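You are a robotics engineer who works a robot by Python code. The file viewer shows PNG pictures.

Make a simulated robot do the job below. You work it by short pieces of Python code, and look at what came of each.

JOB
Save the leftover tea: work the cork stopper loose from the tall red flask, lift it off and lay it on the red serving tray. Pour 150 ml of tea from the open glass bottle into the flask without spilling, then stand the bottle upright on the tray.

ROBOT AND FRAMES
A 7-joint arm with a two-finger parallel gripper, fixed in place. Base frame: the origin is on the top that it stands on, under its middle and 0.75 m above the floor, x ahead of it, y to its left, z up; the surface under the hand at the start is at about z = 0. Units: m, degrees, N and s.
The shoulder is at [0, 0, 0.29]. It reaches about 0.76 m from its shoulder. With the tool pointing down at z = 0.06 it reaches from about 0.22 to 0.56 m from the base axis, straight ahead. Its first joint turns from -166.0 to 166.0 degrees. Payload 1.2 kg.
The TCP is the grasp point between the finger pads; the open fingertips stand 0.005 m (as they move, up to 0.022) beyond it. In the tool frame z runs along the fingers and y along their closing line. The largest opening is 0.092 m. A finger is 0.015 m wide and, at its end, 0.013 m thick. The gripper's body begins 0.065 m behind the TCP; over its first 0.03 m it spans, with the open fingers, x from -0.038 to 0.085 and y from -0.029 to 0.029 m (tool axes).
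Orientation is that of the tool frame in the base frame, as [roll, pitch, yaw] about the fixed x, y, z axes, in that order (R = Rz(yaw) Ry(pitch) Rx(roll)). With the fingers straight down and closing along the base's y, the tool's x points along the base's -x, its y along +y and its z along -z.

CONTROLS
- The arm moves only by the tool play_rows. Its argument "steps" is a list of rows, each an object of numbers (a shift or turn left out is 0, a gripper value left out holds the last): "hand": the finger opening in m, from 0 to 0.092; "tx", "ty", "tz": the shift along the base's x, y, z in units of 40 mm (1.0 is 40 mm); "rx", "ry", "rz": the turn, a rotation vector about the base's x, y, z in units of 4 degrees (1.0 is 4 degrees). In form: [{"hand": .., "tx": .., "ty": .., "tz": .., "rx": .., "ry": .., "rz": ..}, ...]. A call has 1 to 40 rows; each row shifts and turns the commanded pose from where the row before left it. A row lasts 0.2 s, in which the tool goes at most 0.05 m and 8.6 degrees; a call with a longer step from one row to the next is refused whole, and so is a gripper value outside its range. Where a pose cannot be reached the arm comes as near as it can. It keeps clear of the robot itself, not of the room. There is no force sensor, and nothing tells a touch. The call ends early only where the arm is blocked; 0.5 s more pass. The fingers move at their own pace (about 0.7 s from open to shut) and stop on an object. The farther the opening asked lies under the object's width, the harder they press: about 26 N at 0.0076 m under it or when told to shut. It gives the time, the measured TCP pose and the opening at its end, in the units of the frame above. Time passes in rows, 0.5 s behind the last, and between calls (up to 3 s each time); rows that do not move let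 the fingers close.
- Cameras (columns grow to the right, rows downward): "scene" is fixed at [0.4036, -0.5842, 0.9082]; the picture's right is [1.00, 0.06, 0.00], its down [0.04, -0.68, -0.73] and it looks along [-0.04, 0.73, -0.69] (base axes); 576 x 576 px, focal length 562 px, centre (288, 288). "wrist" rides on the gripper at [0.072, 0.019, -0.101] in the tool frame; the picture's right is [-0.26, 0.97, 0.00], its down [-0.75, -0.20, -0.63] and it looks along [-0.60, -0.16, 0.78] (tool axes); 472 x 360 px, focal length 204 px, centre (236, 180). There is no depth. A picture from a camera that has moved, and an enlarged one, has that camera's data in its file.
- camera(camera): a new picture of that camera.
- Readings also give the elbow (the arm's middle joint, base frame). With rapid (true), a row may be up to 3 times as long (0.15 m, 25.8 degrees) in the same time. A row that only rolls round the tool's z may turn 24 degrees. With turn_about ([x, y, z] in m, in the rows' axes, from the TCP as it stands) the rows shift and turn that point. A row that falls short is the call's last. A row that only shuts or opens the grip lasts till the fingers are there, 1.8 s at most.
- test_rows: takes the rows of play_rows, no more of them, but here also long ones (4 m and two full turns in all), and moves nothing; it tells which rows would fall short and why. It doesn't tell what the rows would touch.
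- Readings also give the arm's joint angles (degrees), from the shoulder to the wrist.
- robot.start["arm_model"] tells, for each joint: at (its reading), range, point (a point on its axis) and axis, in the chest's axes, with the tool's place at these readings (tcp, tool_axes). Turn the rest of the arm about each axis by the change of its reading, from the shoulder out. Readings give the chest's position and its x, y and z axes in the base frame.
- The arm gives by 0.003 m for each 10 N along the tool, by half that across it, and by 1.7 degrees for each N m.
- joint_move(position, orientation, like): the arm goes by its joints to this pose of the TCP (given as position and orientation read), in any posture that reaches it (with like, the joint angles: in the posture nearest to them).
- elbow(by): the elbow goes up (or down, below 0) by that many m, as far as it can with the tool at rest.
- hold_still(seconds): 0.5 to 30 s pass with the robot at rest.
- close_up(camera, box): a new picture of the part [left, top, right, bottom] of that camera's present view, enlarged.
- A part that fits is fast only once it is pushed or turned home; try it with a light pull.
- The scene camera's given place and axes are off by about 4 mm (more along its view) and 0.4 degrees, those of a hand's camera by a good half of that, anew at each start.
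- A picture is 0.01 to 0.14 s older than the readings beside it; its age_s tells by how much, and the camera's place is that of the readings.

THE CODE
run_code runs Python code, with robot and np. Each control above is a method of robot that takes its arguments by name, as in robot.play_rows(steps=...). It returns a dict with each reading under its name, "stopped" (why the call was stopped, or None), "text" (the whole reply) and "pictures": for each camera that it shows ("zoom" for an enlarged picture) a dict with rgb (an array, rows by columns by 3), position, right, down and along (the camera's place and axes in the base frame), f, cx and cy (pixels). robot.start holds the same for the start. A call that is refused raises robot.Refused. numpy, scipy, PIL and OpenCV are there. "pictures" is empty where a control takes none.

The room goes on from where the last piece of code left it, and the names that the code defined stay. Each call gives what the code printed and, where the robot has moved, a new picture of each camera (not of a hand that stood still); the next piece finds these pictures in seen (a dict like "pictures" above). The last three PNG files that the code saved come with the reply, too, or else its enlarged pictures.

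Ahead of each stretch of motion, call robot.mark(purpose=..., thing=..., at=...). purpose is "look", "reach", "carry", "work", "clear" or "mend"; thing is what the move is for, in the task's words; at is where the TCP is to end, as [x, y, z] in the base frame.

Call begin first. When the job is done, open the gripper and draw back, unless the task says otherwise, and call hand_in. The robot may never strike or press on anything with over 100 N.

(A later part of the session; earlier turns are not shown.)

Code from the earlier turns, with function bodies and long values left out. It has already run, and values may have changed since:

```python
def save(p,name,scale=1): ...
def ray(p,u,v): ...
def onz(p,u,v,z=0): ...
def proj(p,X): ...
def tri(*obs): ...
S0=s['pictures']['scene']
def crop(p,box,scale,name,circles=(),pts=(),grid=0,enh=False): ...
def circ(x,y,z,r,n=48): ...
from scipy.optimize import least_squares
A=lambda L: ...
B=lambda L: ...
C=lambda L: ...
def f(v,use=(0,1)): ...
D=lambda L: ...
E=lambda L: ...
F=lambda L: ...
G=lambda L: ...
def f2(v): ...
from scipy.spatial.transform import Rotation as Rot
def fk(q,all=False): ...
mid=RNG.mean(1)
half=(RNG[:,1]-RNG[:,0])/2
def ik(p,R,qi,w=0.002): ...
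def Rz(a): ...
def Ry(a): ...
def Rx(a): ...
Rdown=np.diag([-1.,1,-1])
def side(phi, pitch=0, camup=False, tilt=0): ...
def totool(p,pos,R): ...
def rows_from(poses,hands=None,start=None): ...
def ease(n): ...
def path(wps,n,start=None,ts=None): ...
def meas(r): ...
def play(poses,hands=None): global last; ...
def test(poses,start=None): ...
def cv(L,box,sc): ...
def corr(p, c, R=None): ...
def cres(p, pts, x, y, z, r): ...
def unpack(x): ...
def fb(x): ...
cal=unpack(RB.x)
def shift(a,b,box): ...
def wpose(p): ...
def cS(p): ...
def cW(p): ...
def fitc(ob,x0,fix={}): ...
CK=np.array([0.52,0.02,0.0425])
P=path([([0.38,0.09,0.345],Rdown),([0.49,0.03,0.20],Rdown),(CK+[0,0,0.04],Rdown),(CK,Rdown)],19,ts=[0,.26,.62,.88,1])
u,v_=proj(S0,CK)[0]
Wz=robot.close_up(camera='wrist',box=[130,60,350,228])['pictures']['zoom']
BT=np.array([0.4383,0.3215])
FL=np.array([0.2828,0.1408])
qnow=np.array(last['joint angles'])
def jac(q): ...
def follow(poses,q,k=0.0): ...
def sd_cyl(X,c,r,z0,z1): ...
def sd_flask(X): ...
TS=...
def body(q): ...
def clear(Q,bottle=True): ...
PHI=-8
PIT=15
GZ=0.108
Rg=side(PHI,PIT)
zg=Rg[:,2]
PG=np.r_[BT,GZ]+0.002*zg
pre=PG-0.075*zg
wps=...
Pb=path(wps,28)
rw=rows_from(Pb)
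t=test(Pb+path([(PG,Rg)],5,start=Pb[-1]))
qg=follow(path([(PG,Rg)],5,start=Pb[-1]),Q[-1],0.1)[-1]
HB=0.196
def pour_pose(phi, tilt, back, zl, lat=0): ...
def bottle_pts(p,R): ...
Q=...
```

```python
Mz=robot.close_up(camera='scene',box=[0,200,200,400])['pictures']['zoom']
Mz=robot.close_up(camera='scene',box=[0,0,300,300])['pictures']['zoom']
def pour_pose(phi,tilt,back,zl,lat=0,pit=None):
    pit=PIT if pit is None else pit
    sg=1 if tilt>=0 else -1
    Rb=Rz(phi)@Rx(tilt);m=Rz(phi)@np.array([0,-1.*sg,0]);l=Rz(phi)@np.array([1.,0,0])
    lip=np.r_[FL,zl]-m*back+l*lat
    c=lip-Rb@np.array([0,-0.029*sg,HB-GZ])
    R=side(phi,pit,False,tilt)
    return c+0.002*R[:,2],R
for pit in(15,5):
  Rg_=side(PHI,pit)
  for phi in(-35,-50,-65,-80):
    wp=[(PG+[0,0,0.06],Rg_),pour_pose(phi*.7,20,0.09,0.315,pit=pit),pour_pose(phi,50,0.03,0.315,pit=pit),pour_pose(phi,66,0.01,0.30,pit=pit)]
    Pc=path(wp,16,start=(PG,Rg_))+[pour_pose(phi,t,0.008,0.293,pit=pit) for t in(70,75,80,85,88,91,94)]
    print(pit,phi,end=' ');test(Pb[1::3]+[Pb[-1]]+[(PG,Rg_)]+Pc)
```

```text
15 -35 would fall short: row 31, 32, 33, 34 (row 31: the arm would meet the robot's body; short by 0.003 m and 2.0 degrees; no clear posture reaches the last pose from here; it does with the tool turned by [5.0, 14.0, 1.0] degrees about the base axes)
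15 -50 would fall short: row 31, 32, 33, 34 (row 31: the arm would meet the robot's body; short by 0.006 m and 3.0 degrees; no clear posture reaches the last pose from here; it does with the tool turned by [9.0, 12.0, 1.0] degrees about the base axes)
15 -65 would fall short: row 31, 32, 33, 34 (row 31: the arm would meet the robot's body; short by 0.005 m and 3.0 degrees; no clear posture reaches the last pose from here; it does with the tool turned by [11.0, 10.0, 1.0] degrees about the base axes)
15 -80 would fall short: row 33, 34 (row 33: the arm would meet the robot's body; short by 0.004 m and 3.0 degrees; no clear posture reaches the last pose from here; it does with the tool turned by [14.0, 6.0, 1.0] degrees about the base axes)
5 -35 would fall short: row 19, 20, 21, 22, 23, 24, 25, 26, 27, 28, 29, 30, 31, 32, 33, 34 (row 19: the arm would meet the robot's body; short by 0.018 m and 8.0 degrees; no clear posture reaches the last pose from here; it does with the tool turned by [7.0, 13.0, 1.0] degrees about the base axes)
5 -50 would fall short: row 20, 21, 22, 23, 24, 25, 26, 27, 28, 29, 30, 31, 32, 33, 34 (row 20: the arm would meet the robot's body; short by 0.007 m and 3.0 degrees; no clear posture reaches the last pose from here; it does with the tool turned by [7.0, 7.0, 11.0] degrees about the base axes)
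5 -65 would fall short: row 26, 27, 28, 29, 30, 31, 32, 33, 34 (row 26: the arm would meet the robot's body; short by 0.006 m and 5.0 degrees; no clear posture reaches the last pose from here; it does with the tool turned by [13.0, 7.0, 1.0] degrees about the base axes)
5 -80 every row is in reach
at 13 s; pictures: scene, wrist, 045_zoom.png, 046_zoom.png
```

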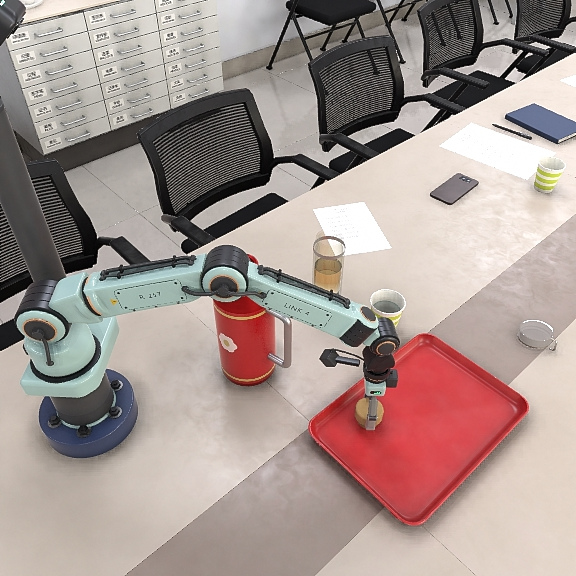

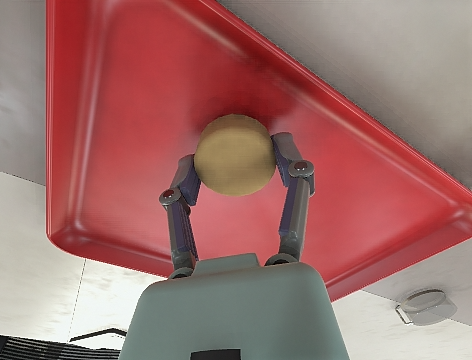

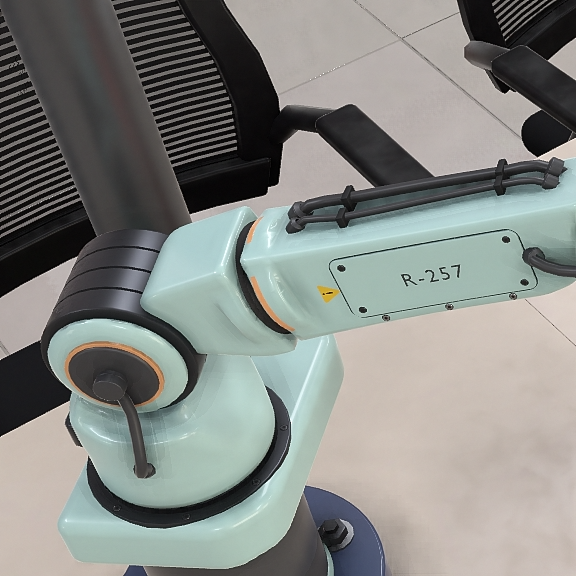

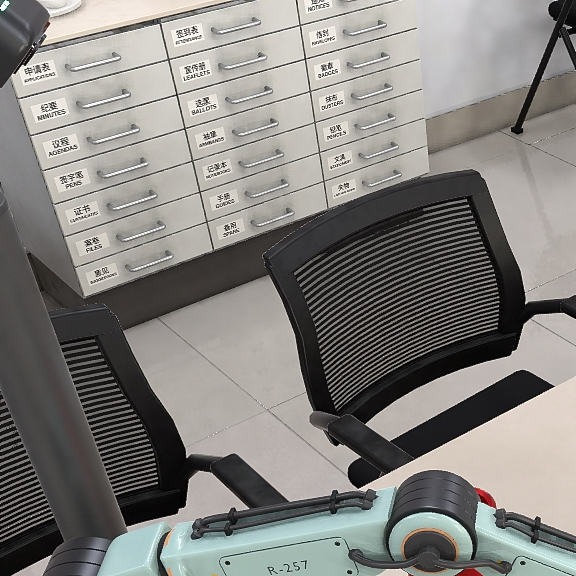

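```python
MAST=np.array([-0.04,0.11])
def mastd(q):
    J=fk(q,True)[2];t=np.linspace(0.25,1,8)[:,None];X=J[1]+(J[3]-J[1])*t
    return np.linalg.norm(X[:,:2]-MAST,axis=1).min()
def family(p,R,qi):
    out=[]
    for j3 in range(-60,61,15):
        def f(x):
            q=np.insert(x,2,j3);a,b=fk(q);return np.r_[(a-p)*10,Rot.from_matrix(b@R.T).as_rotvec()*2]
        r=least_squares(f,np.delete(qi,2),x_scale=50,max_nfev=40);q=np.insert(r.x,2,j3)
        if r.cost<1e-8: out.append(q)
    return out
for pit,phi,tl,qi in [(15,-35,88,[-85,38,-18,118,80,4,158]),(15,-80,88,[-75,55,-18,80,80,50,140]),(15,-95,88,[-75,55,-18,80,80,60,140]),(10,-90,88,[-75,55,-18,80,80,60,140]),(10,-90,66,[-75,55,-18,80,80,60,120]),(15,70,-88,[35,38,18,118,-80,4,-158]),(15,95,-88,[35,38,18,118,-80,14,-158])]:
    print(pit,phi,tl)
    for q in family(*pour_pose(phi,tl,0.008,0.293,pit=pit),np.array(qi,float)):
        if np.all(np.abs(q-mid)<half+6): print('   ',q.round(0),round(mastd(q),3))
for pit in(15,10):
  Rg_=side(PHI,pit)
  for phi in(-85,-92,-100):
    wp=[(PG+[0,0,0.06],Rg_),pour_pose(phi*.6,15,0.10,0.32,pit=pit),pour_pose(phi,50,0.03,0.315,pit=pit),pour_pose(phi,66,0.01,0.30,pit=pit)]
    Pc=path(wp,16,start=(PG,Rg_))+[pour_pose(phi,t,0.008,0.293,pit=pit) for t in(70,75,80,85,88,91,94,98,102)]
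    print(pit,phi,end=' ');test(Pb[1::3]+[Pb[-1]]+[(PG,Rg_)]+Pc)
```

```text
15 -35 88
    [-111.   54.  -60.  120.   46.   14.  160.] 0.011
    [-103.   46.  -45.  119.   60.   10.  157.] 0.028
    [-93.  41. -30. 118.  72.   7. 155.] 0.044
    [-82.  38. -15. 117.  81.   4. 153.] 0.059
    [-71.  37.   0. 117.  90.   1. 152.] 0.074
15 -80 88
    [-82.  72. -60.  79.  68.  58. 131.] 0.064
    [-75.  67. -45.  75.  86.  49. 122.] 0.074
15 -95 88
10 -90 88
10 -90 66
15 70 -88
    [  23.   31.    0.  134.  -86.  -12. -162.] 0.15
    [  35.   32.   15.  134.  -78.  -11. -162.] 0.154
    [  46.   34.   30.  134.  -70.  -10. -163.] 0.159
    [  57.   39.   45.  134.  -60.   -8. -164.] 0.165
    [  66.   47.   60.  135.  -47.   -7. -165.] 0.173
15 95 -88
    [  26.   41.   15.  111.  -83.    9. -149.] 0.159
    [  37.   44.   30.  112.  -73.   13. -151.] 0.164
    [  46.   49.   45.  113.  -62.   17. -154.] 0.171
    [  54.   57.   60.  114.  -47.   21. -158.] 0.177
15 -85 would fall short: row 35, 36 (row 35: the arm would meet the robot's body; short by 0.005 m and 3.0 degrees; another posture of the arm reaches the last pose)
15 -92 every row is in reach
15 -100 every row is in reach
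10 -85 every row is in reach
10 -92 every row is in reach
10 -100 every row is in reach
at 13 s; pictures: scene, wrist
```

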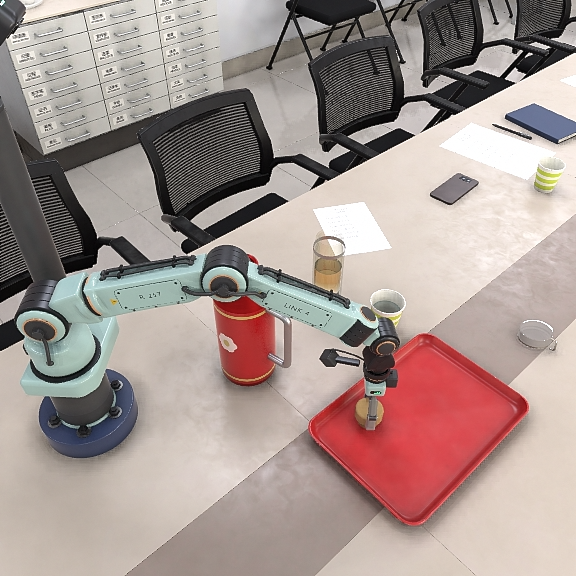

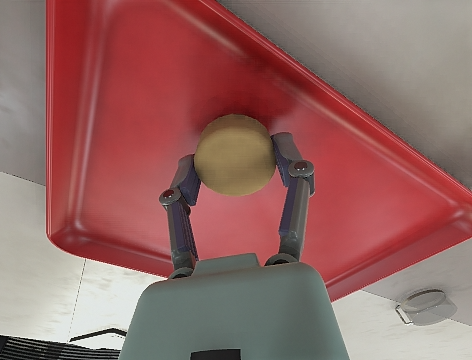

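```python
PHI=-10;PIT=12;GZ=0.110
Rg=side(PHI,PIT);zg=Rg[:,2]
PG=np.r_[BT,GZ]+0.002*zg
pre=PG-0.07*zg
wps=[(CK+[-0.003,0.003,0.07],Rdown),([0.475,0.11,0.275],side(0,72)),([0.42,0.255,0.315],side(-3,50)),([0.372,0.325,0.235],side(-7,28)),(pre,Rg)]
Pb=path(wps,26)
Q=follow(Pb,qnow,0.1);c=clear(Q);print(c.min(0),c.argmin(0))
test(Pb+path([(PG,Rg)],5,start=Pb[-1]))
robot.mark(purpose='clear',thing='cork stopper',at=CK.tolist())
r=play([(CK,Rdown)],0.075)
robot.mark(purpose='reach',thing='glass bottle',at=PG.tolist())
r=play(Pb,[0.075]*6+[0.092]*20)
Wp=robot.close_up(camera='wrist',box=[100,40,380,254])['pictures']['zoom'];print(wpose(Wp)[0])
Sp=robot.close_up(camera='scene',box=[250,215,370,335])['pictures']['zoom']
Sc=robot.close_up(camera='scene',box=[320,365,420,465])['pictures']['zoom']
```

```text
[0.0534 0.0398 0.129  0.033 ] [ 6 20  1  0]
every row is in reach
t 13.4 stopped None pos [0.521  0.0201 0.0422] err [ 0.001   0.0001 -0.0003] rot err [ 0.  -0.1  0.2] gap 0.0744 q [-4.1, 69.1, -6.3, 55.5, -10.2, 55.1, 10.0]
t 19.1 stopped None pos [0.3728 0.3342 0.1243] err [0.     0.0011 0.0002] rot err [0.12 0.08 0.09] gap 0.0916 q [-75.5, 70.2, -7.9, 86.3, 69.1, 1.1, 66.4]
[0.3738 0.3345 0.1241]
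at 19 s; pictures: scene, wrist, 066_zoom.png, 067_zoom.png, 068_zoom.png
```

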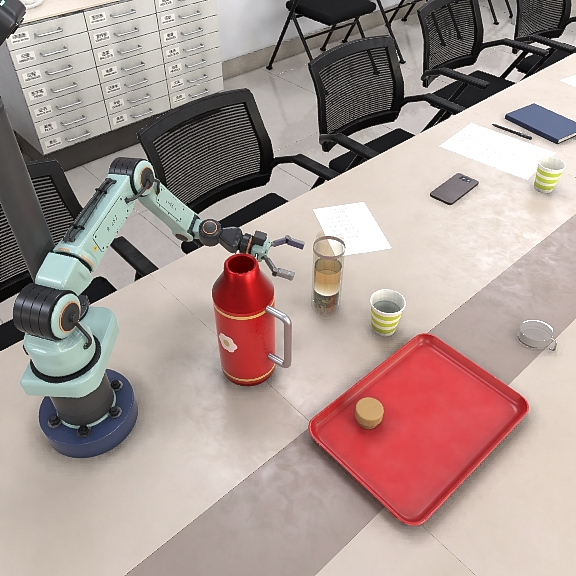

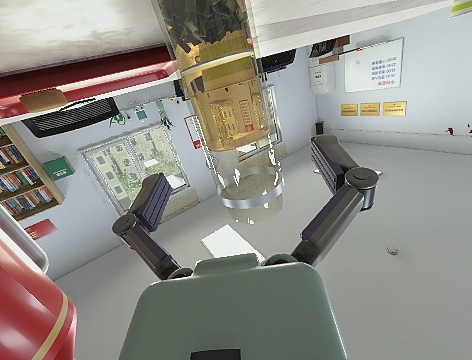

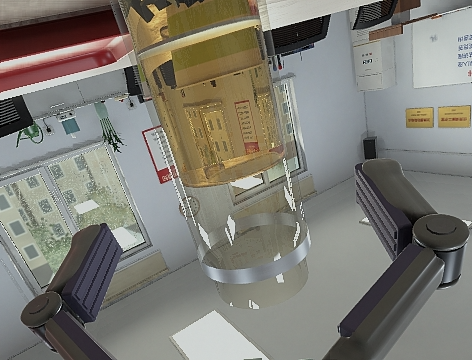

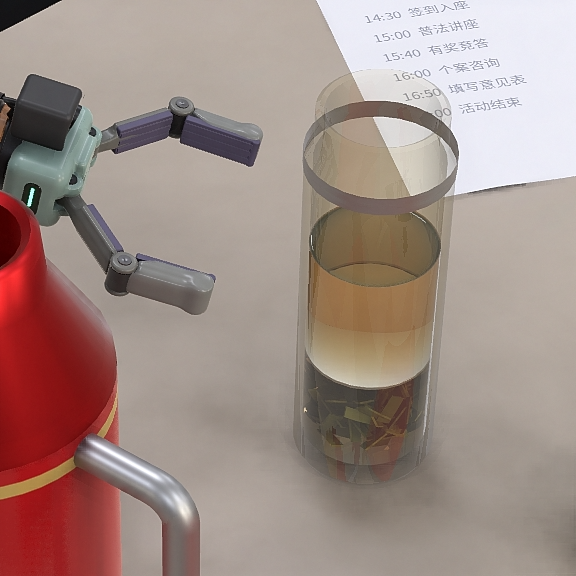

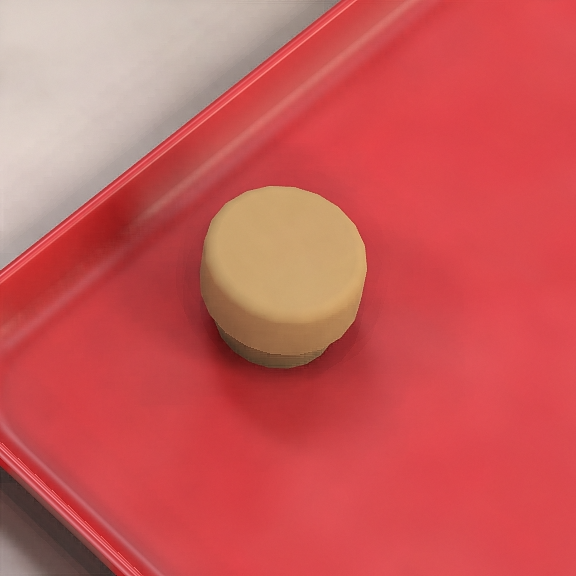

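```python
Wq=robot.close_up(camera='wrist',box=[150,20,310,142])['pictures']['zoom']
Wr=robot.close_up(camera='wrist',box=[170,110,330,232])['pictures']['zoom']
def rings(c=BT):return [(c[0],c[1],cal['b'+k][0],cal['b'+k][1]) for k in ('floor','level','bandtop','lip','lipin')]
crop(cW(Wq),(0,0,472,360),2.5,'a.png',grid=20,circles=rings())
crop(cW(Wr),(0,0,472,360),2.5,'b.png',grid=20,circles=rings())
crop(Wq,(0,0,472,360),2.5,'c.png',grid=20)
```

```text
at 19 s; pictures: a.png, b.png, c.png
```

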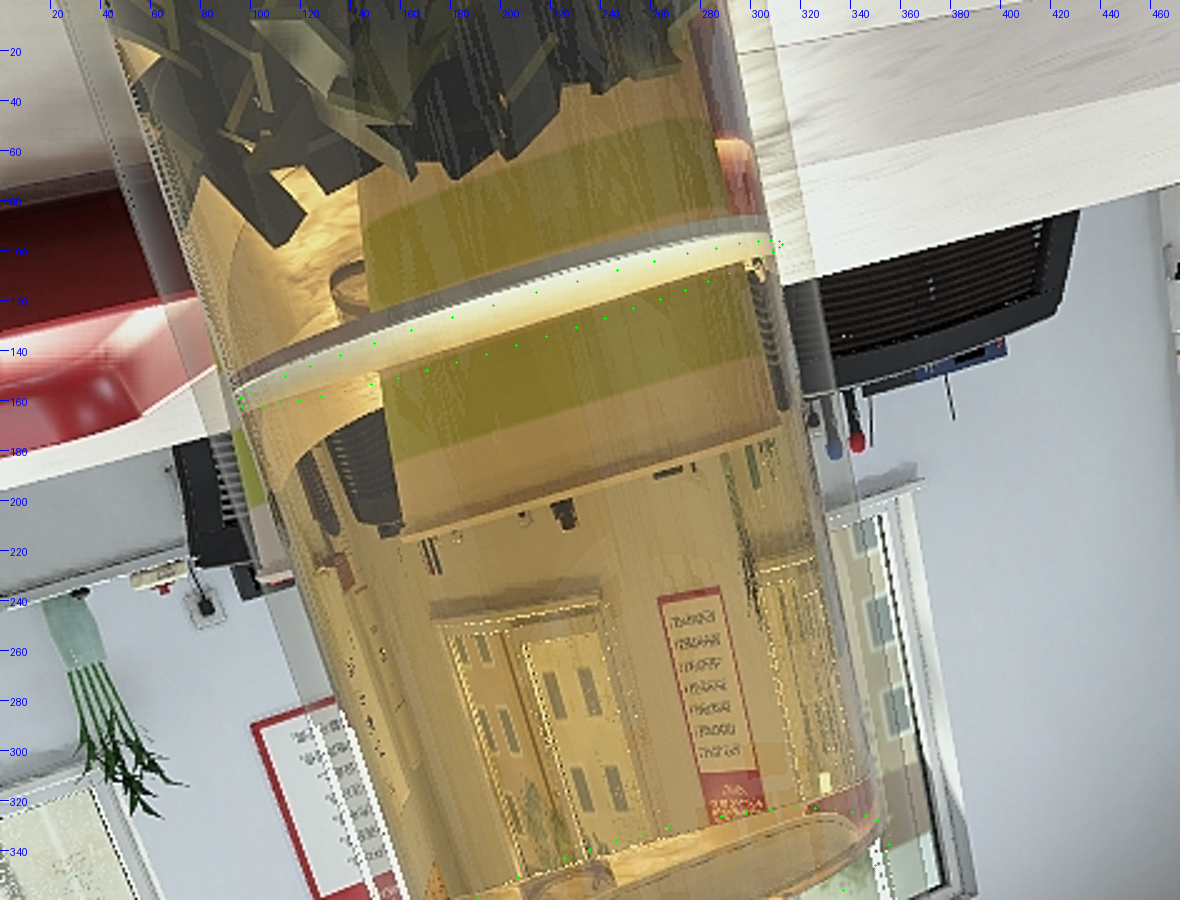

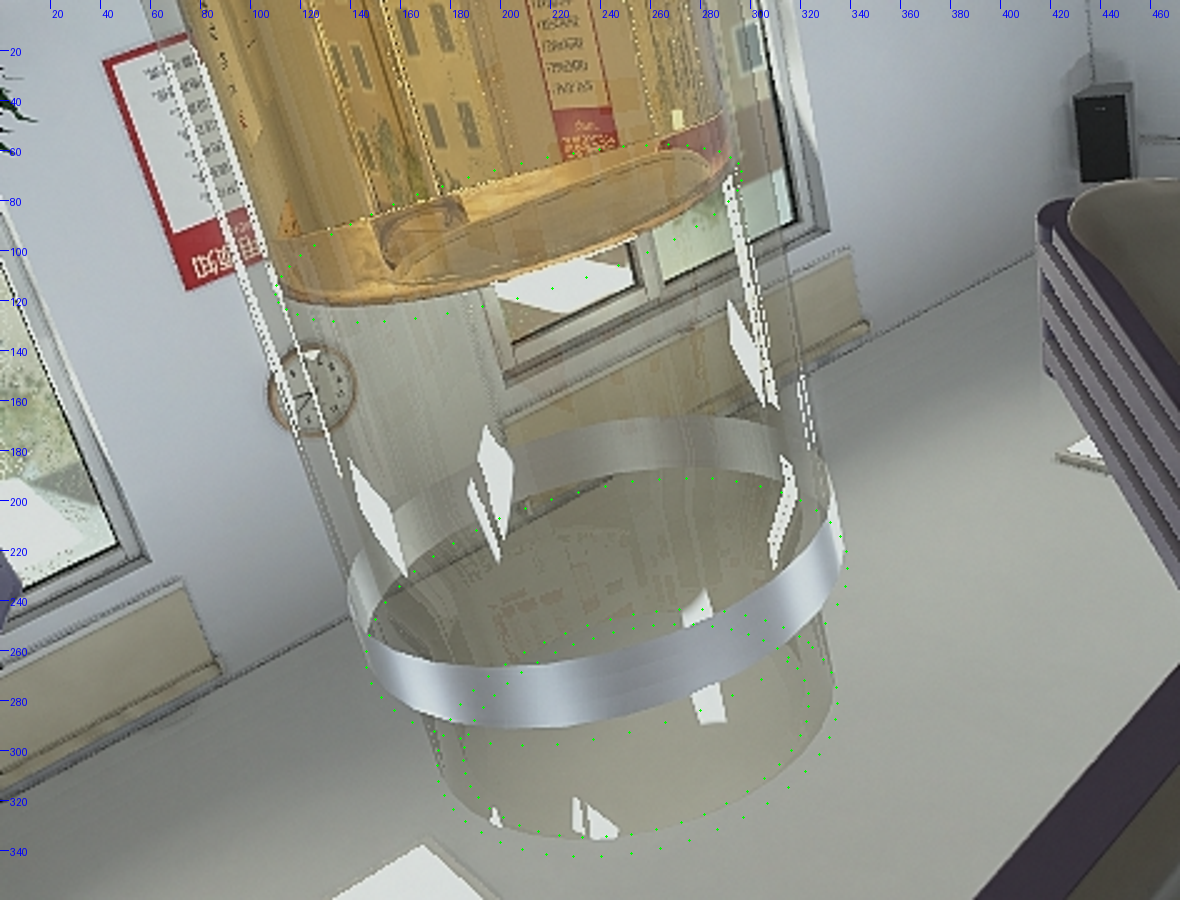

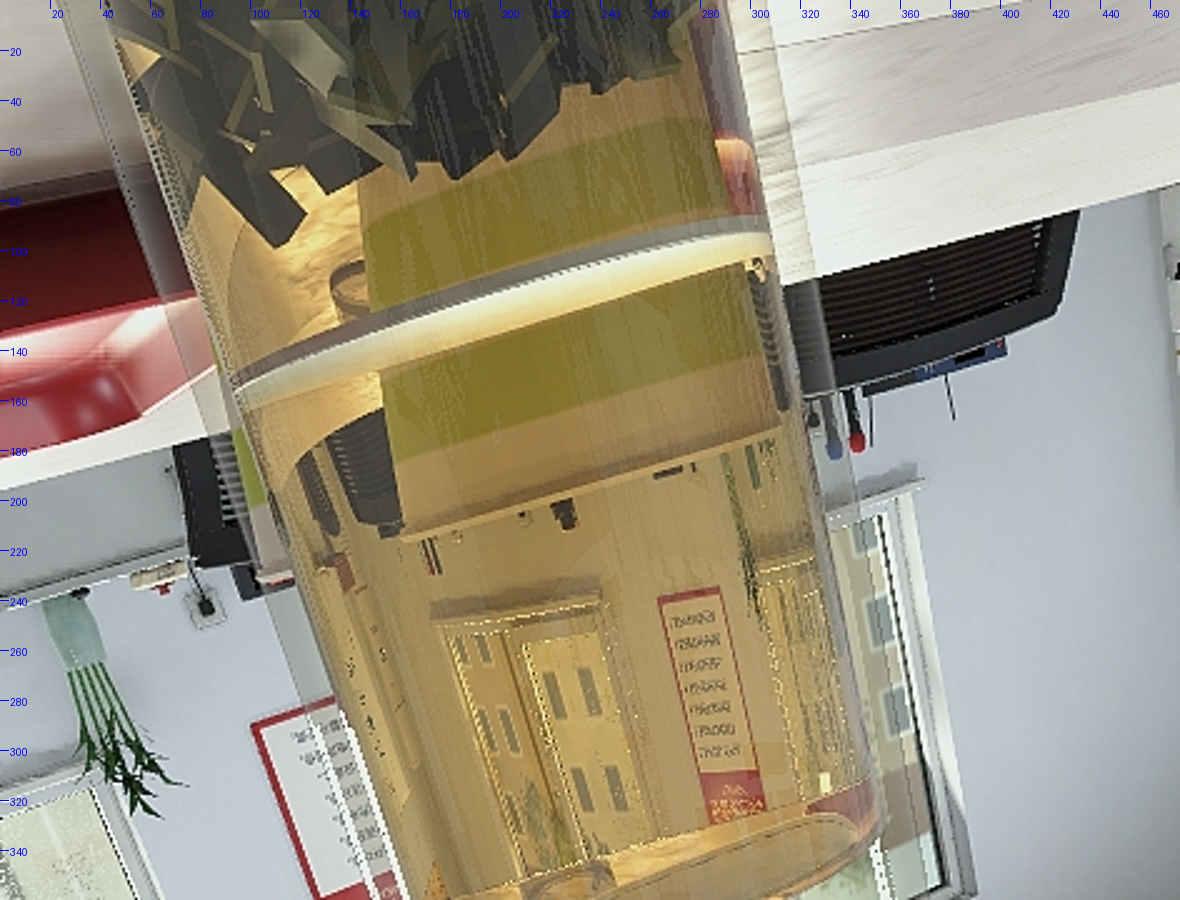

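```python
robot.mark(purpose='reach',thing='glass bottle',at=PG.tolist())
P=path([(PG,Rg)],6)+[(PG,Rg)]*2
r=play(P,[0.092]*7+[0.054])
G0=robot.close_up(camera='wrist',box=[120,0,360,183])['pictures']['zoom'];print(wpose(G0)[0])
G1=robot.close_up(camera='wrist',box=[130,130,350,298])['pictures']['zoom']
GS=robot.close_up(camera='scene',box=[280,225,380,325])['pictures']['zoom']
```

```text
t 21.4 stopped None pos [0.4403 0.3226 0.1089] err [ 0.0001  0.0014 -0.0007] rot err [0.2  0.06 0.28] gap 0.0636 q [-68.0, 75.1, -11.9, 77.1, 62.1, -2.4, 61.4]
[0.4403 0.3204 0.1103]
at 21 s; pictures: scene, wrist, 073_zoom.png, 074_zoom.png, 075_zoom.png
```

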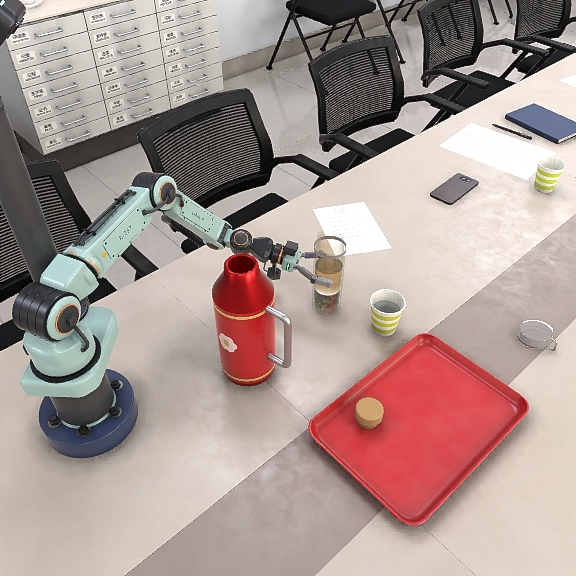

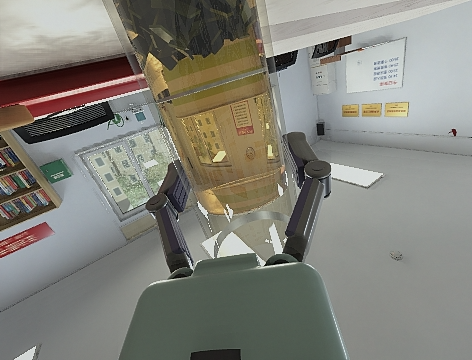

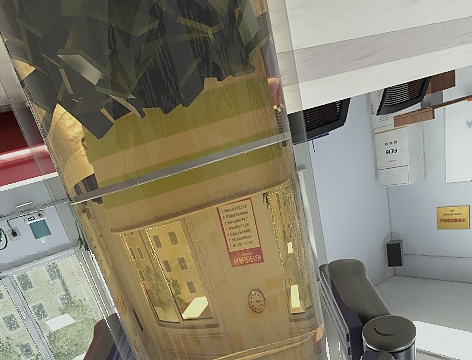

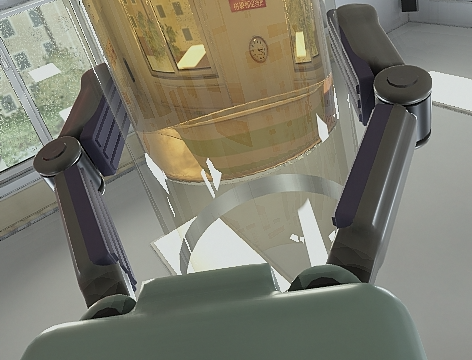

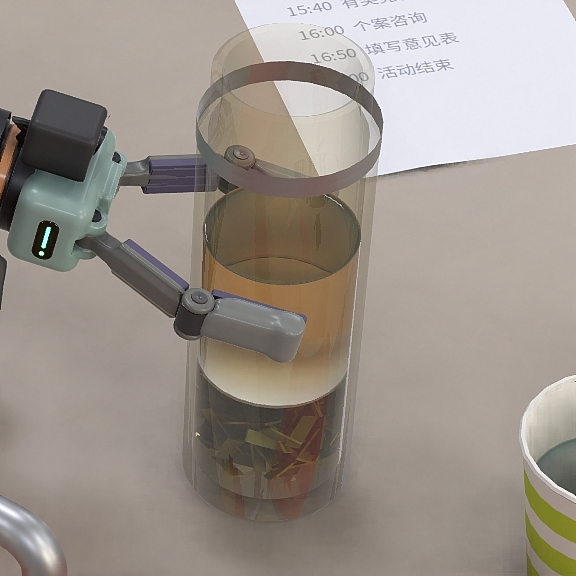

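```python
GA=robot.close_up(camera='wrist',box=[135,55,290,173])['pictures']['zoom']
GB=robot.close_up(camera='wrist',box=[165,150,310,261])['pictures']['zoom']
GC=robot.close_up(camera='scene',box=[280,225,376,321])['pictures']['zoom']
crop(GA,(0,0,472,230),2.6,'a.png',grid=20)
crop(GB,(0,0,472,360),2.6,'b.png',grid=20)
crop(GC,(170,10,410,560),2.6,'c.png',grid=20,enh=True)
```

```text
at 21 s; pictures: a.png, b.png, c.png
```

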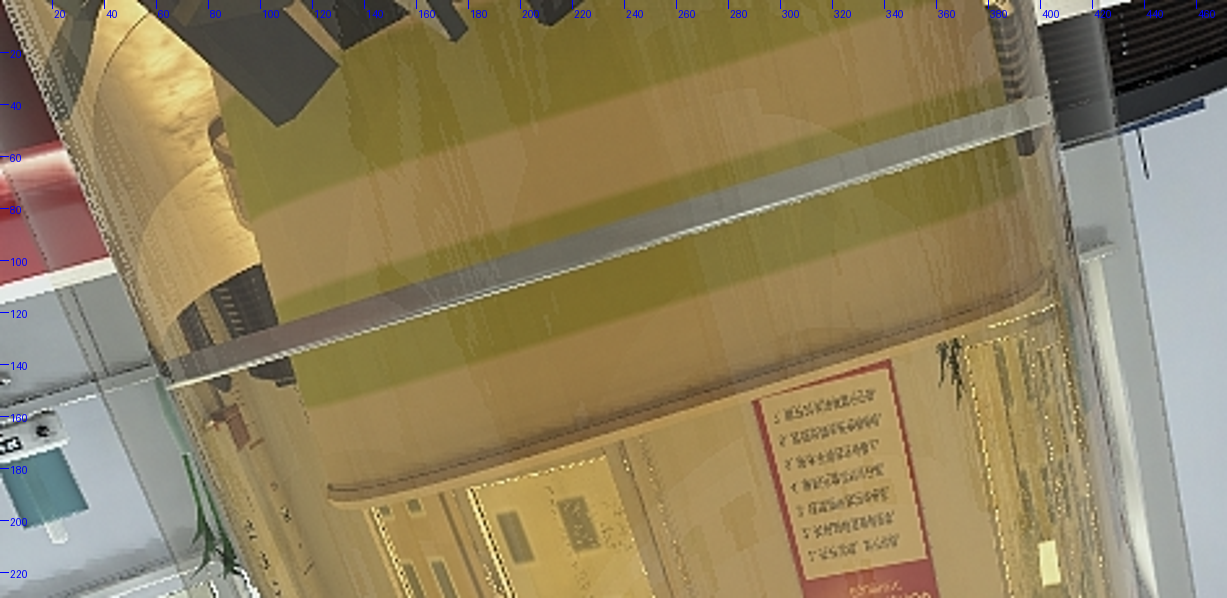

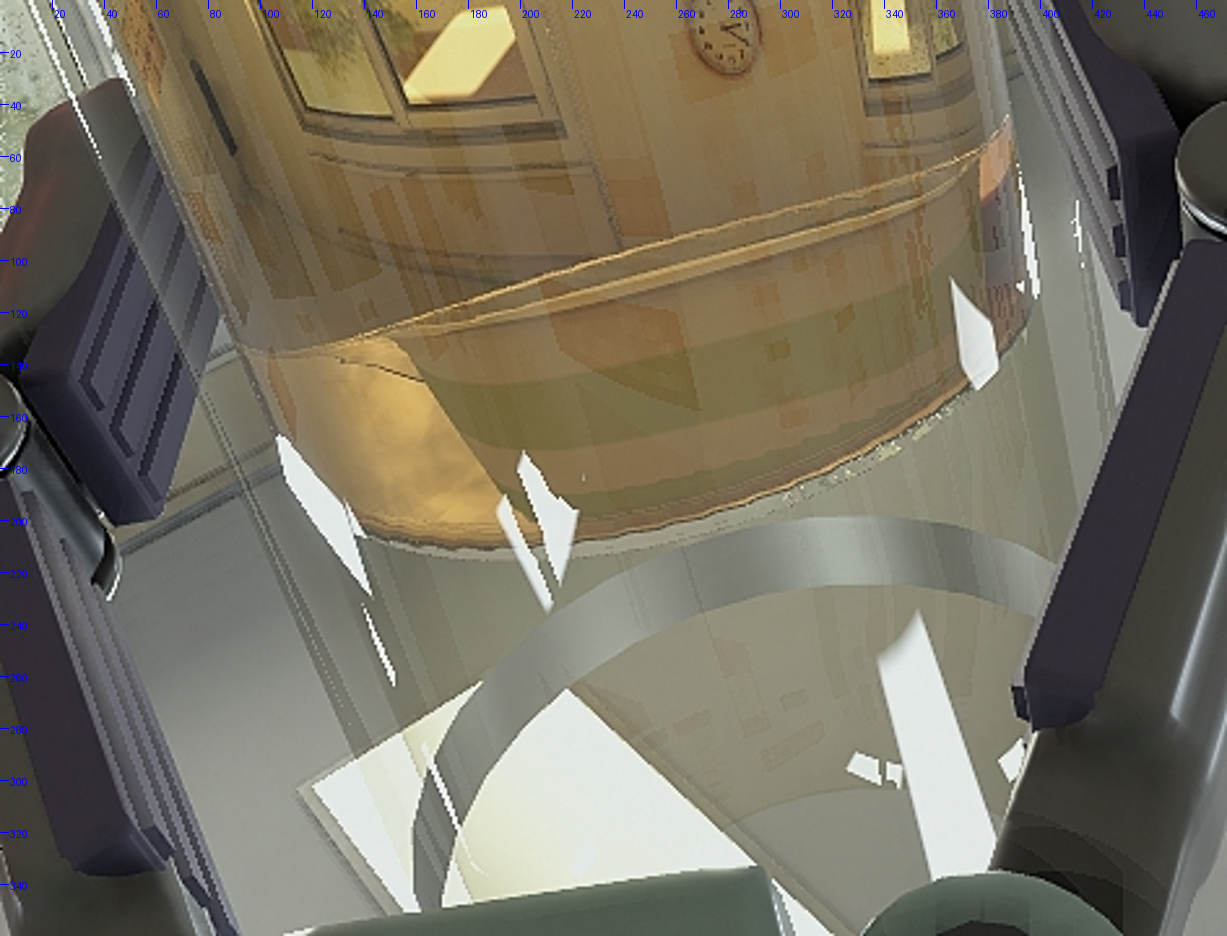

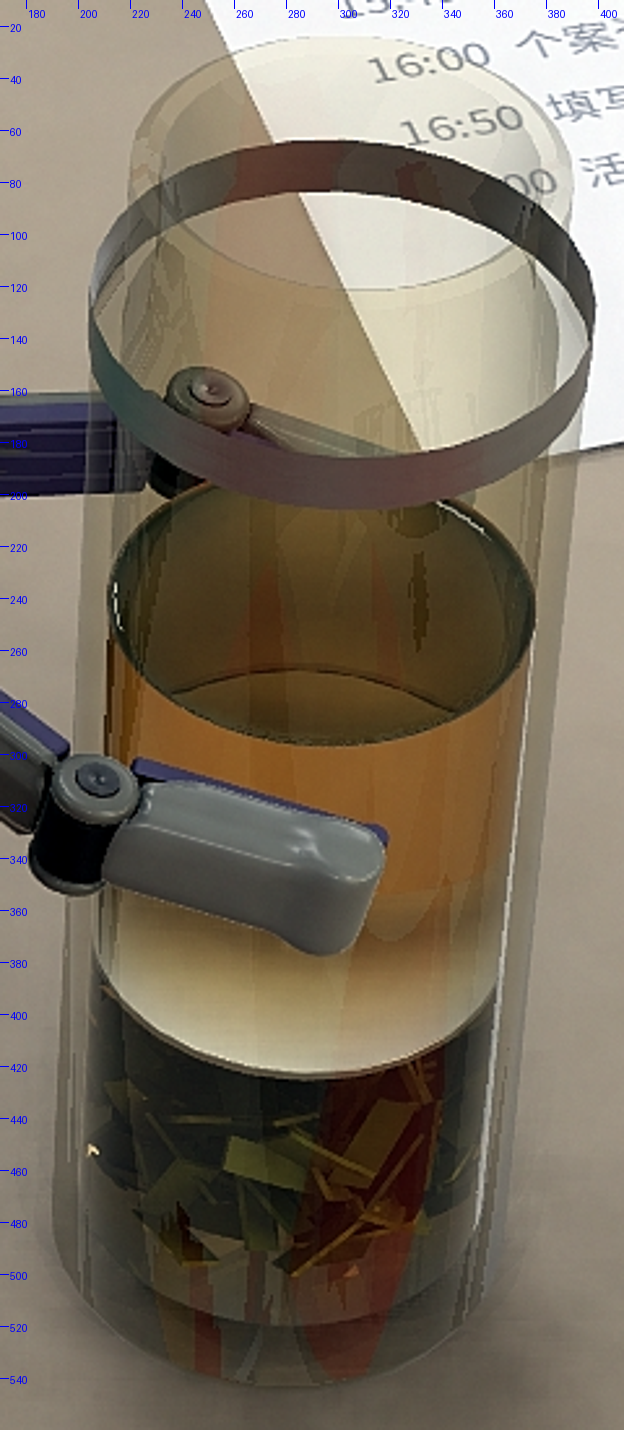

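```python
def wT(p):
    # corrected wrist picture in the tool frame
    pos,R=wpose(p);return totool(corr(p,cal['cw'],R),pos,R)
gA,gB=wT(GA),wT(GB)
dirs=[ray(gA,x/2.6,y/2.6)[1] for x,y in[(110,400),(163,383),(1052,120),(1116,101)]]
ang=lambda a,b:np.arccos(a@b)
ao,ai=ang(dirs[0],dirs[3])/2,ang(dirs[1],dirs[2])/2
print('ratio',np.sin(ai)/np.sin(ao),'dist if r=.0325',.0325/np.sin(ao))
RgT=side(0,PIT)   # bottle frame -> tool: X_b = RgT @ X_tool + off
def inB(p,prm):
    # picture (tool frame) -> bottle frame, z=0 at the bottle's foot when prm[2] is the grip height
    Q=Rot.from_rotvec([prm[3],prm[4],0]).as_matrix()@RgT
    o=dict(p);o['position']=Q@p['position']+np.array([prm[0],prm[1],prm[2]])
    for k in('right','down','along'):o[k]=Q@p[k]
    return o
def sil(p,pts,r):
    out=[]
    for u,v in pts:
        o,d=ray(p,u,v);n=np.array([d[1],-d[0],0]);n/=np.linalg.norm(n);out.append(abs(n@o)-r)
    return np.array(out)
a_=lambda L:np.array(L)/2.6
outA=a_([(110,400),(43,250),(190,585),(1116,101),(1098,10),(1193,590)]);outB=a_([(35,15),(100,185),(196,395),(300,640),(1003,15),(1052,250),(1108,520)])
inA=a_([(163,383),(75,190),(1052,120),(1090,330)])
lev=a_([(370,538),(480,549),(640,528),(780,490),(900,432),(1015,338)])
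bandlo=a_([(415,820),(470,700),(560,606),(700,540),(850,516),(1000,538)]);bandhi=a_([(445,880),(490,770),(590,670),(720,603),(870,585),(1000,602)])
discTop=a_([(170,385),(600,257),(1045,123)])
def fB(x):
    prm=[x[0],x[1],0.108,x[2],x[3]];A_,B_=inB(gA,prm),inB(gB,prm)
    ro,ri,zl,zb0,zb1,rb,zd=x[4:11]
    r=list(sil(A_,outA,ro)/2e-4)+list(sil(B_,outB,ro)/3e-4)+list(sil(A_,inA,ri)/2e-4)
    r+=list(cres(B_,lev,0,0,zl,ri)/1.5)+list(cres(B_,bandlo,0,0,zb0,rb)/1.5)+list(cres(B_,bandhi,0,0,zb1,rb)/1.5)
    for u,v in discTop:
        o,d=ray(A_,u,v);r.append((o[2]+d[2]*0.09-zd)/5e-4)
    r+=[(ro-0.0325)/2e-4,(rb-ro-0.0004)/2e-4,x[2]/.01,x[3]/.01,(x[0]-0.0005)/0.002]
    return np.array(r)
RR=least_squares(fB,[0,0,0,0,.0325,.029,.12,.165,.173,.033,.059],x_scale=.001,loss='soft_l1');xb=RR.x;print(xb,np.std(RR.fun),np.degrees(xb[2:4]))
prm0=[xb[0],xb[1],0.108,xb[2],xb[3]]
# scene: same rings
c_=lambda L:cv(L,(170,10),2.6)
gC=cS(GC)
for nm,L,z,r_ in [('level',[(108,590),(140,520),(200,485),(460,505),(520,560),(535,610),(490,695),(400,738),(320,746),(220,722),(140,670)],.121,.029),
  ('disc',[(95,950),(140,1020),(220,1065),(310,1080),(400,1063),(470,1020)],.06,.029),
  ('lip',[(128,180),(170,100),(250,50),(340,36),(450,55),(540,110),(573,180)],.196,.029),
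  ('bandtop',[(90,290),(140,205),(230,155),(330,140),(440,157),(540,212),(594,300),(540,410),(440,450),(340,458),(230,440),(140,395)],.175,.033),
  ('innerbot',[(105,1240),(180,1305),(285,1326),(390,1305),(455,1255)],.012,.029),
  ('base',[(53,1230),(90,1310),(180,1370),(280,1388),(400,1360),(470,1305)],.002,.0325)]:
    print(nm,fitc([(gC,c_(L))],[.44,.3215,z,r_],{1:0.3218}))
```

```text
ratio 0.8911031275389677 dist if r=.0325 0.11554293143171777
[-0.0012  0.0005  0.0098 -0.0028  0.0324  0.0291  0.1194  0.1652  0.1741  0.0328  0.0595] 1.9958609619213317 [ 0.5633 -0.1587]
level (array([0.4399, 0.3218, 0.1246, 0.029 ]), np.float64(0.1952971399105124))
disc (array([0.4398, 0.3218, 0.0623, 0.0287]), np.float64(0.12332521154055624))
lip (array([0.4404, 0.3218, 0.1982, 0.0288]), np.float64(0.3860005924214289))
bandtop (array([0.4401, 0.3218, 0.1774, 0.0333]), np.float64(0.29273183781478407))
innerbot (array([0.4396, 0.3218, 0.0124, 0.0278]), np.float64(0.14061807070831833))
base (array([0.4387, 0.3218, 0.004 , 0.0317]), np.float64(0.14796878484638534))
at 21 s; pictures: none, as the robot has not moved
```

```python
RI=0.029;ZB=0.010;ZL0=0.1205;HB=0.196;RN=0.025;GH=0.108
zz=np.linspace(ZB,HB,745);rr_=np.interp(zz,[0,.172,.178,.2],[RI,RI,RN,RN])
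def vol(tilt,c):
    # liquid under the level whose height above the foot's centre is c; ml
    t=np.radians(tilt);s_=(c-zz*np.cos(t))/max(np.sin(t),1e-9)   # level's place across the section, + is up
    x=np.clip(s_/rr_,-1,1);A_=rr_**2*(np.pi/2+np.arcsin(x)+x*np.sqrt(1-x*x))
    return np.trapezoid(A_,zz)*1e6 if hasattr(np,'trapezoid') else np.trapz(A_,zz)*1e6
def clip_(tilt):t=np.radians(tilt);return HB*np.cos(t)-RN*np.sin(t)
V0=np.pi*RI**2*(ZL0-ZB)*1e6;print('V0',V0)
for t in range(68,86):print(t,round(V0-vol(t,clip_(t)),1),round(vol(t,clip_(t)+.001)-vol(t,clip_(t)),1),end=' | ')
print()
def pour_pose(phi,tilt,back,zl,lat=0):
    Rb=Rz(phi)@Rx(tilt);m=Rz(phi)@np.array([0,-1.,0]);l=Rz(phi)@np.array([1.,0,0])
    lip=np.r_[FL,zl]-m*back+l*lat
    c=lip-Rb@np.array([0,-0.029,HB-GH])
    R=side(phi,PIT,False,tilt)
    return c+Rb@np.array([0.0,0.0,0]),R
def bottle_pts(p,R):
    Rb=R@side(0,PIT).T
    X=np.vstack([circ(0,0,z-GH,r_,36) for z,r_ in [(z,.033) for z in np.arange(0,.176,.0125)]+[(.185,.029),(.196,.029)]])
    return p+X@Rb.T
TS_open=TS.copy();TS[:4,1]=np.sign(TS[:4,1])*.04;TS[4:6,1]=np.sign(TS[4:6,1])*.044;TS[4:6,2]=-.027;TS[4:6,3]=.014
PP=-90
wp=[(PG+[0,0,0.05],Rg),([0.445,0.25,0.255],side(-45,PIT,False,10)),pour_pose(-80,38,0.055,0.318),pour_pose(PP,56,0.016,0.31),pour_pose(PP,63,0.009,0.301)]
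Pc=path(wp,32,ts=[0,.10,.42,.74,.92,1])
rw=rows_from(Pc);print(max(np.linalg.norm([x['tx'],x['ty'],x['tz']]) for x in rw),max(np.linalg.norm([x['rx'],x['ry'],x['rz']]) for x in rw))
def zlip(t):return np.interp(t,[63,71,82],[0.301,0.296,0.291])
Pp=[pour_pose(PP,t,0.009,zlip(t)) for t in(67,71,74,77,80,83,86)]
print('bottle-flask',np.array([sd_flask(bottle_pts(*x)).min() for x in Pc+Pp]).round(3))
print('hand-flask',np.array([(sd_flask(p+TS[:,:3]@R.T)-TS[:,3]).min() for p,R in Pc+Pp]).round(3))
test(Pc+Pp)
```

```text
V0 291.9497760944263
68 -32.6 6.5 | 69 -24.0 6.8 | 70 -14.7 7.1 | 71 -4.3 7.5 | 72 7.1 7.9 | 73 19.8 8.4 | 74 34.1 8.9 | 75 49.7 9.3 | 76 66.1 9.4 | 77 82.9 9.5 | 78 100.1 9.6 | 79 117.3 9.5 | 80 134.6 9.5 | 81 151.6 9.3 | 82 168.5 9.2 | 83 185.0 8.9 | 84 201.0 8.6 | 85 216.4 8.3 | 
0.46387754631589856 1.705585800338861
bottle-flask [0.149 0.149 0.149 0.149 0.149 0.149 0.149 0.147 0.143 0.138 0.132 0.125 0.119 0.113 0.107 0.1   0.091 0.076 0.063 0.051 0.041 0.033 0.027 0.023
 0.019 0.016 0.013 0.011 0.01  0.009 0.008 0.008 0.009 0.008 0.008 0.008 0.007 0.007 0.009]
hand-flask [0.105 0.105 0.105 0.105 0.105 0.105 0.106 0.107 0.105 0.102 0.099 0.096 0.091 0.087 0.082 0.074 0.065 0.056 0.048 0.041 0.037 0.032 0.029 0.027
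 0.025 0.025 0.024 0.024 0.024 0.024 0.024 0.024 0.028 0.031 0.034 0.037 0.04  0.042 0.045]
every row is in reach
at 21 s; pictures: scene, wrist
```

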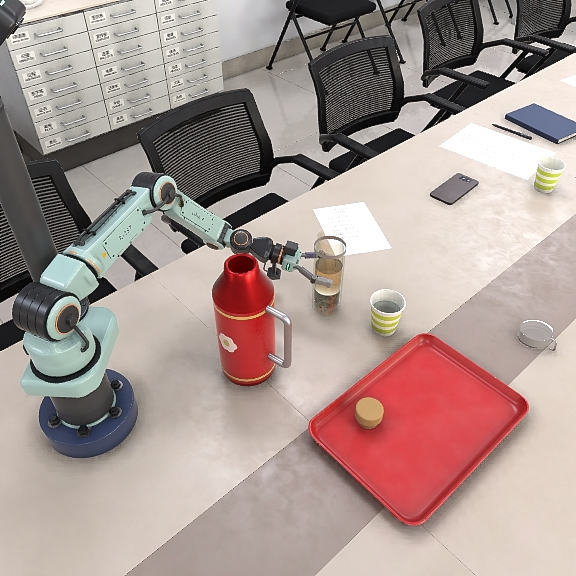

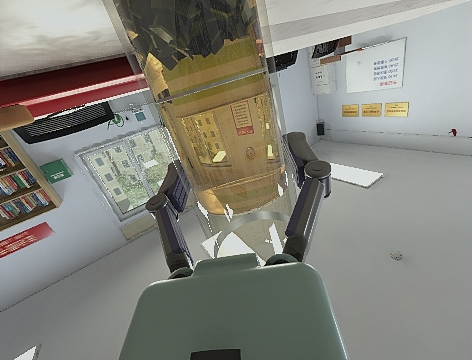

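```python
wp=[(PG+[0,0,0.05],Rg),([0.445,0.25,0.255],side(-45,PIT,False,10)),pour_pose(-80,38,0.055,0.32),pour_pose(-88,53,0.022,0.314),pour_pose(PP,60,0.011,0.307)]
Pc=path(wp,32,ts=[0,.10,.42,.76,.93,1])
test(Pc+Pp)
robot.mark(purpose='carry',thing='glass bottle',at=Pc[-1][0].tolist())
r=play(Pc,0.054)
print(r['elbow'])
SP=robot.close_up(camera='scene',box=[210,205,350,345])['pictures']['zoom']
SL=robot.close_up(camera='scene',box=[205,205,301,301])['pictures']['zoom']
WP=robot.close_up(camera='wrist',box=[120,130,350,305])['pictures']['zoom']
```

```text
every row is in reach
t 28.1 stopped None pos [0.3856 0.1408 0.2872] err [ 0.0011 -0.     -0.0009] rot err [ 0.02  0.13 -0.32] gap 0.063 q [-71.8, 87.9, -77.9, 62.1, 69.1, 88.2, 90.9]
[0.1198, 0.2675, 0.2927]
at 28 s; pictures: scene, wrist, 084_zoom.png, 085_zoom.png, 086_zoom.png
```

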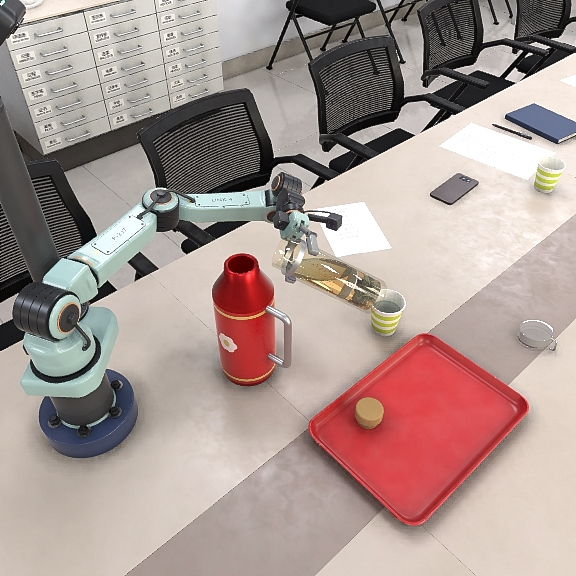

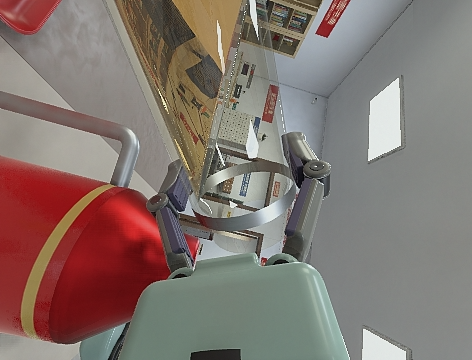

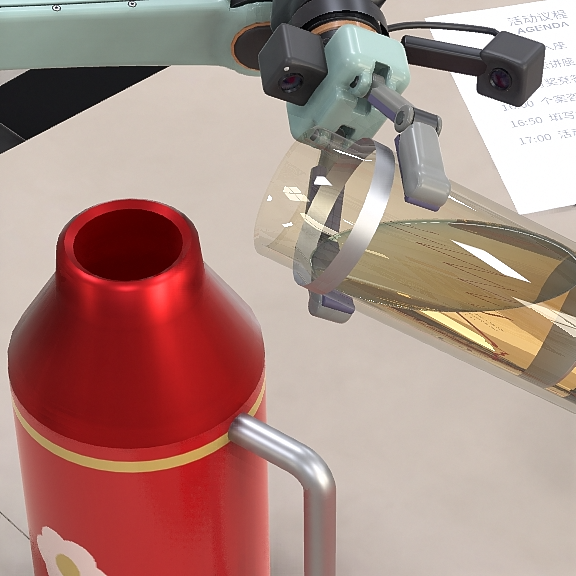

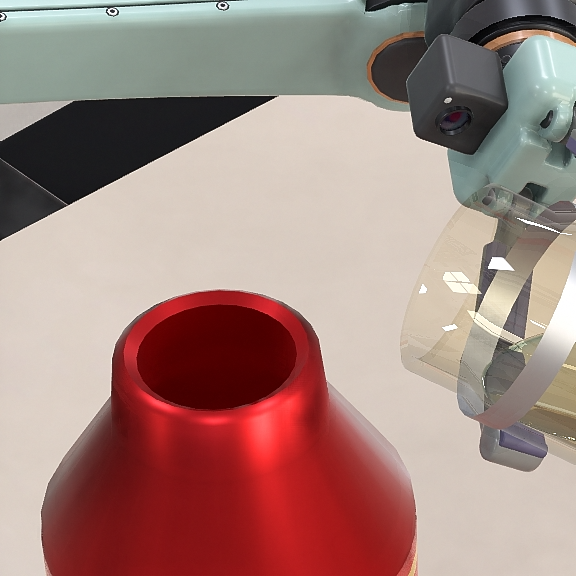

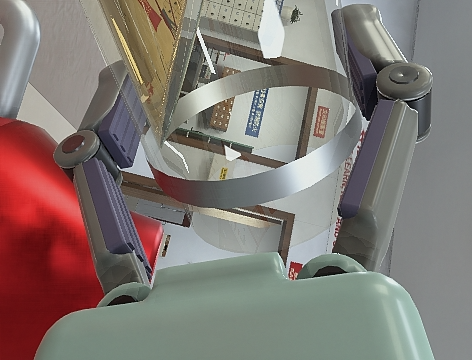

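```python
WP2r=robot.close_up(camera='wrist',box=[120,130,350,305]);WP2=WP2r['pictures']['zoom'];print(WP2r['text'])
SP2=robot.close_up(camera='scene',box=[210,205,350,345])['pictures']['zoom']
print(shift(WP,WP2,(180,50,340,220)),shift(SP,SP2,(250,130,400,300)))
print({k:list(v.keys()) for k,v in r['pictures'].items()})
SB=robot.close_up(camera='scene',box=[265,205,395,335])['pictures']['zoom']
crop(SB,(0,60,576,500),2,'a.png',grid=20)
crop(WP2,(40,0,440,300),3,'b.png',grid=20)
```

```text
2.05 times; it has an f, cx and cy of its own
(array([-0.0008,  0.0027], dtype=float32), 0.9999629381535319) (array([-0.0033,  0.0017], dtype=float32), 0.9999623846437056)
{}
at 28 s; pictures: a.png, b.png
```

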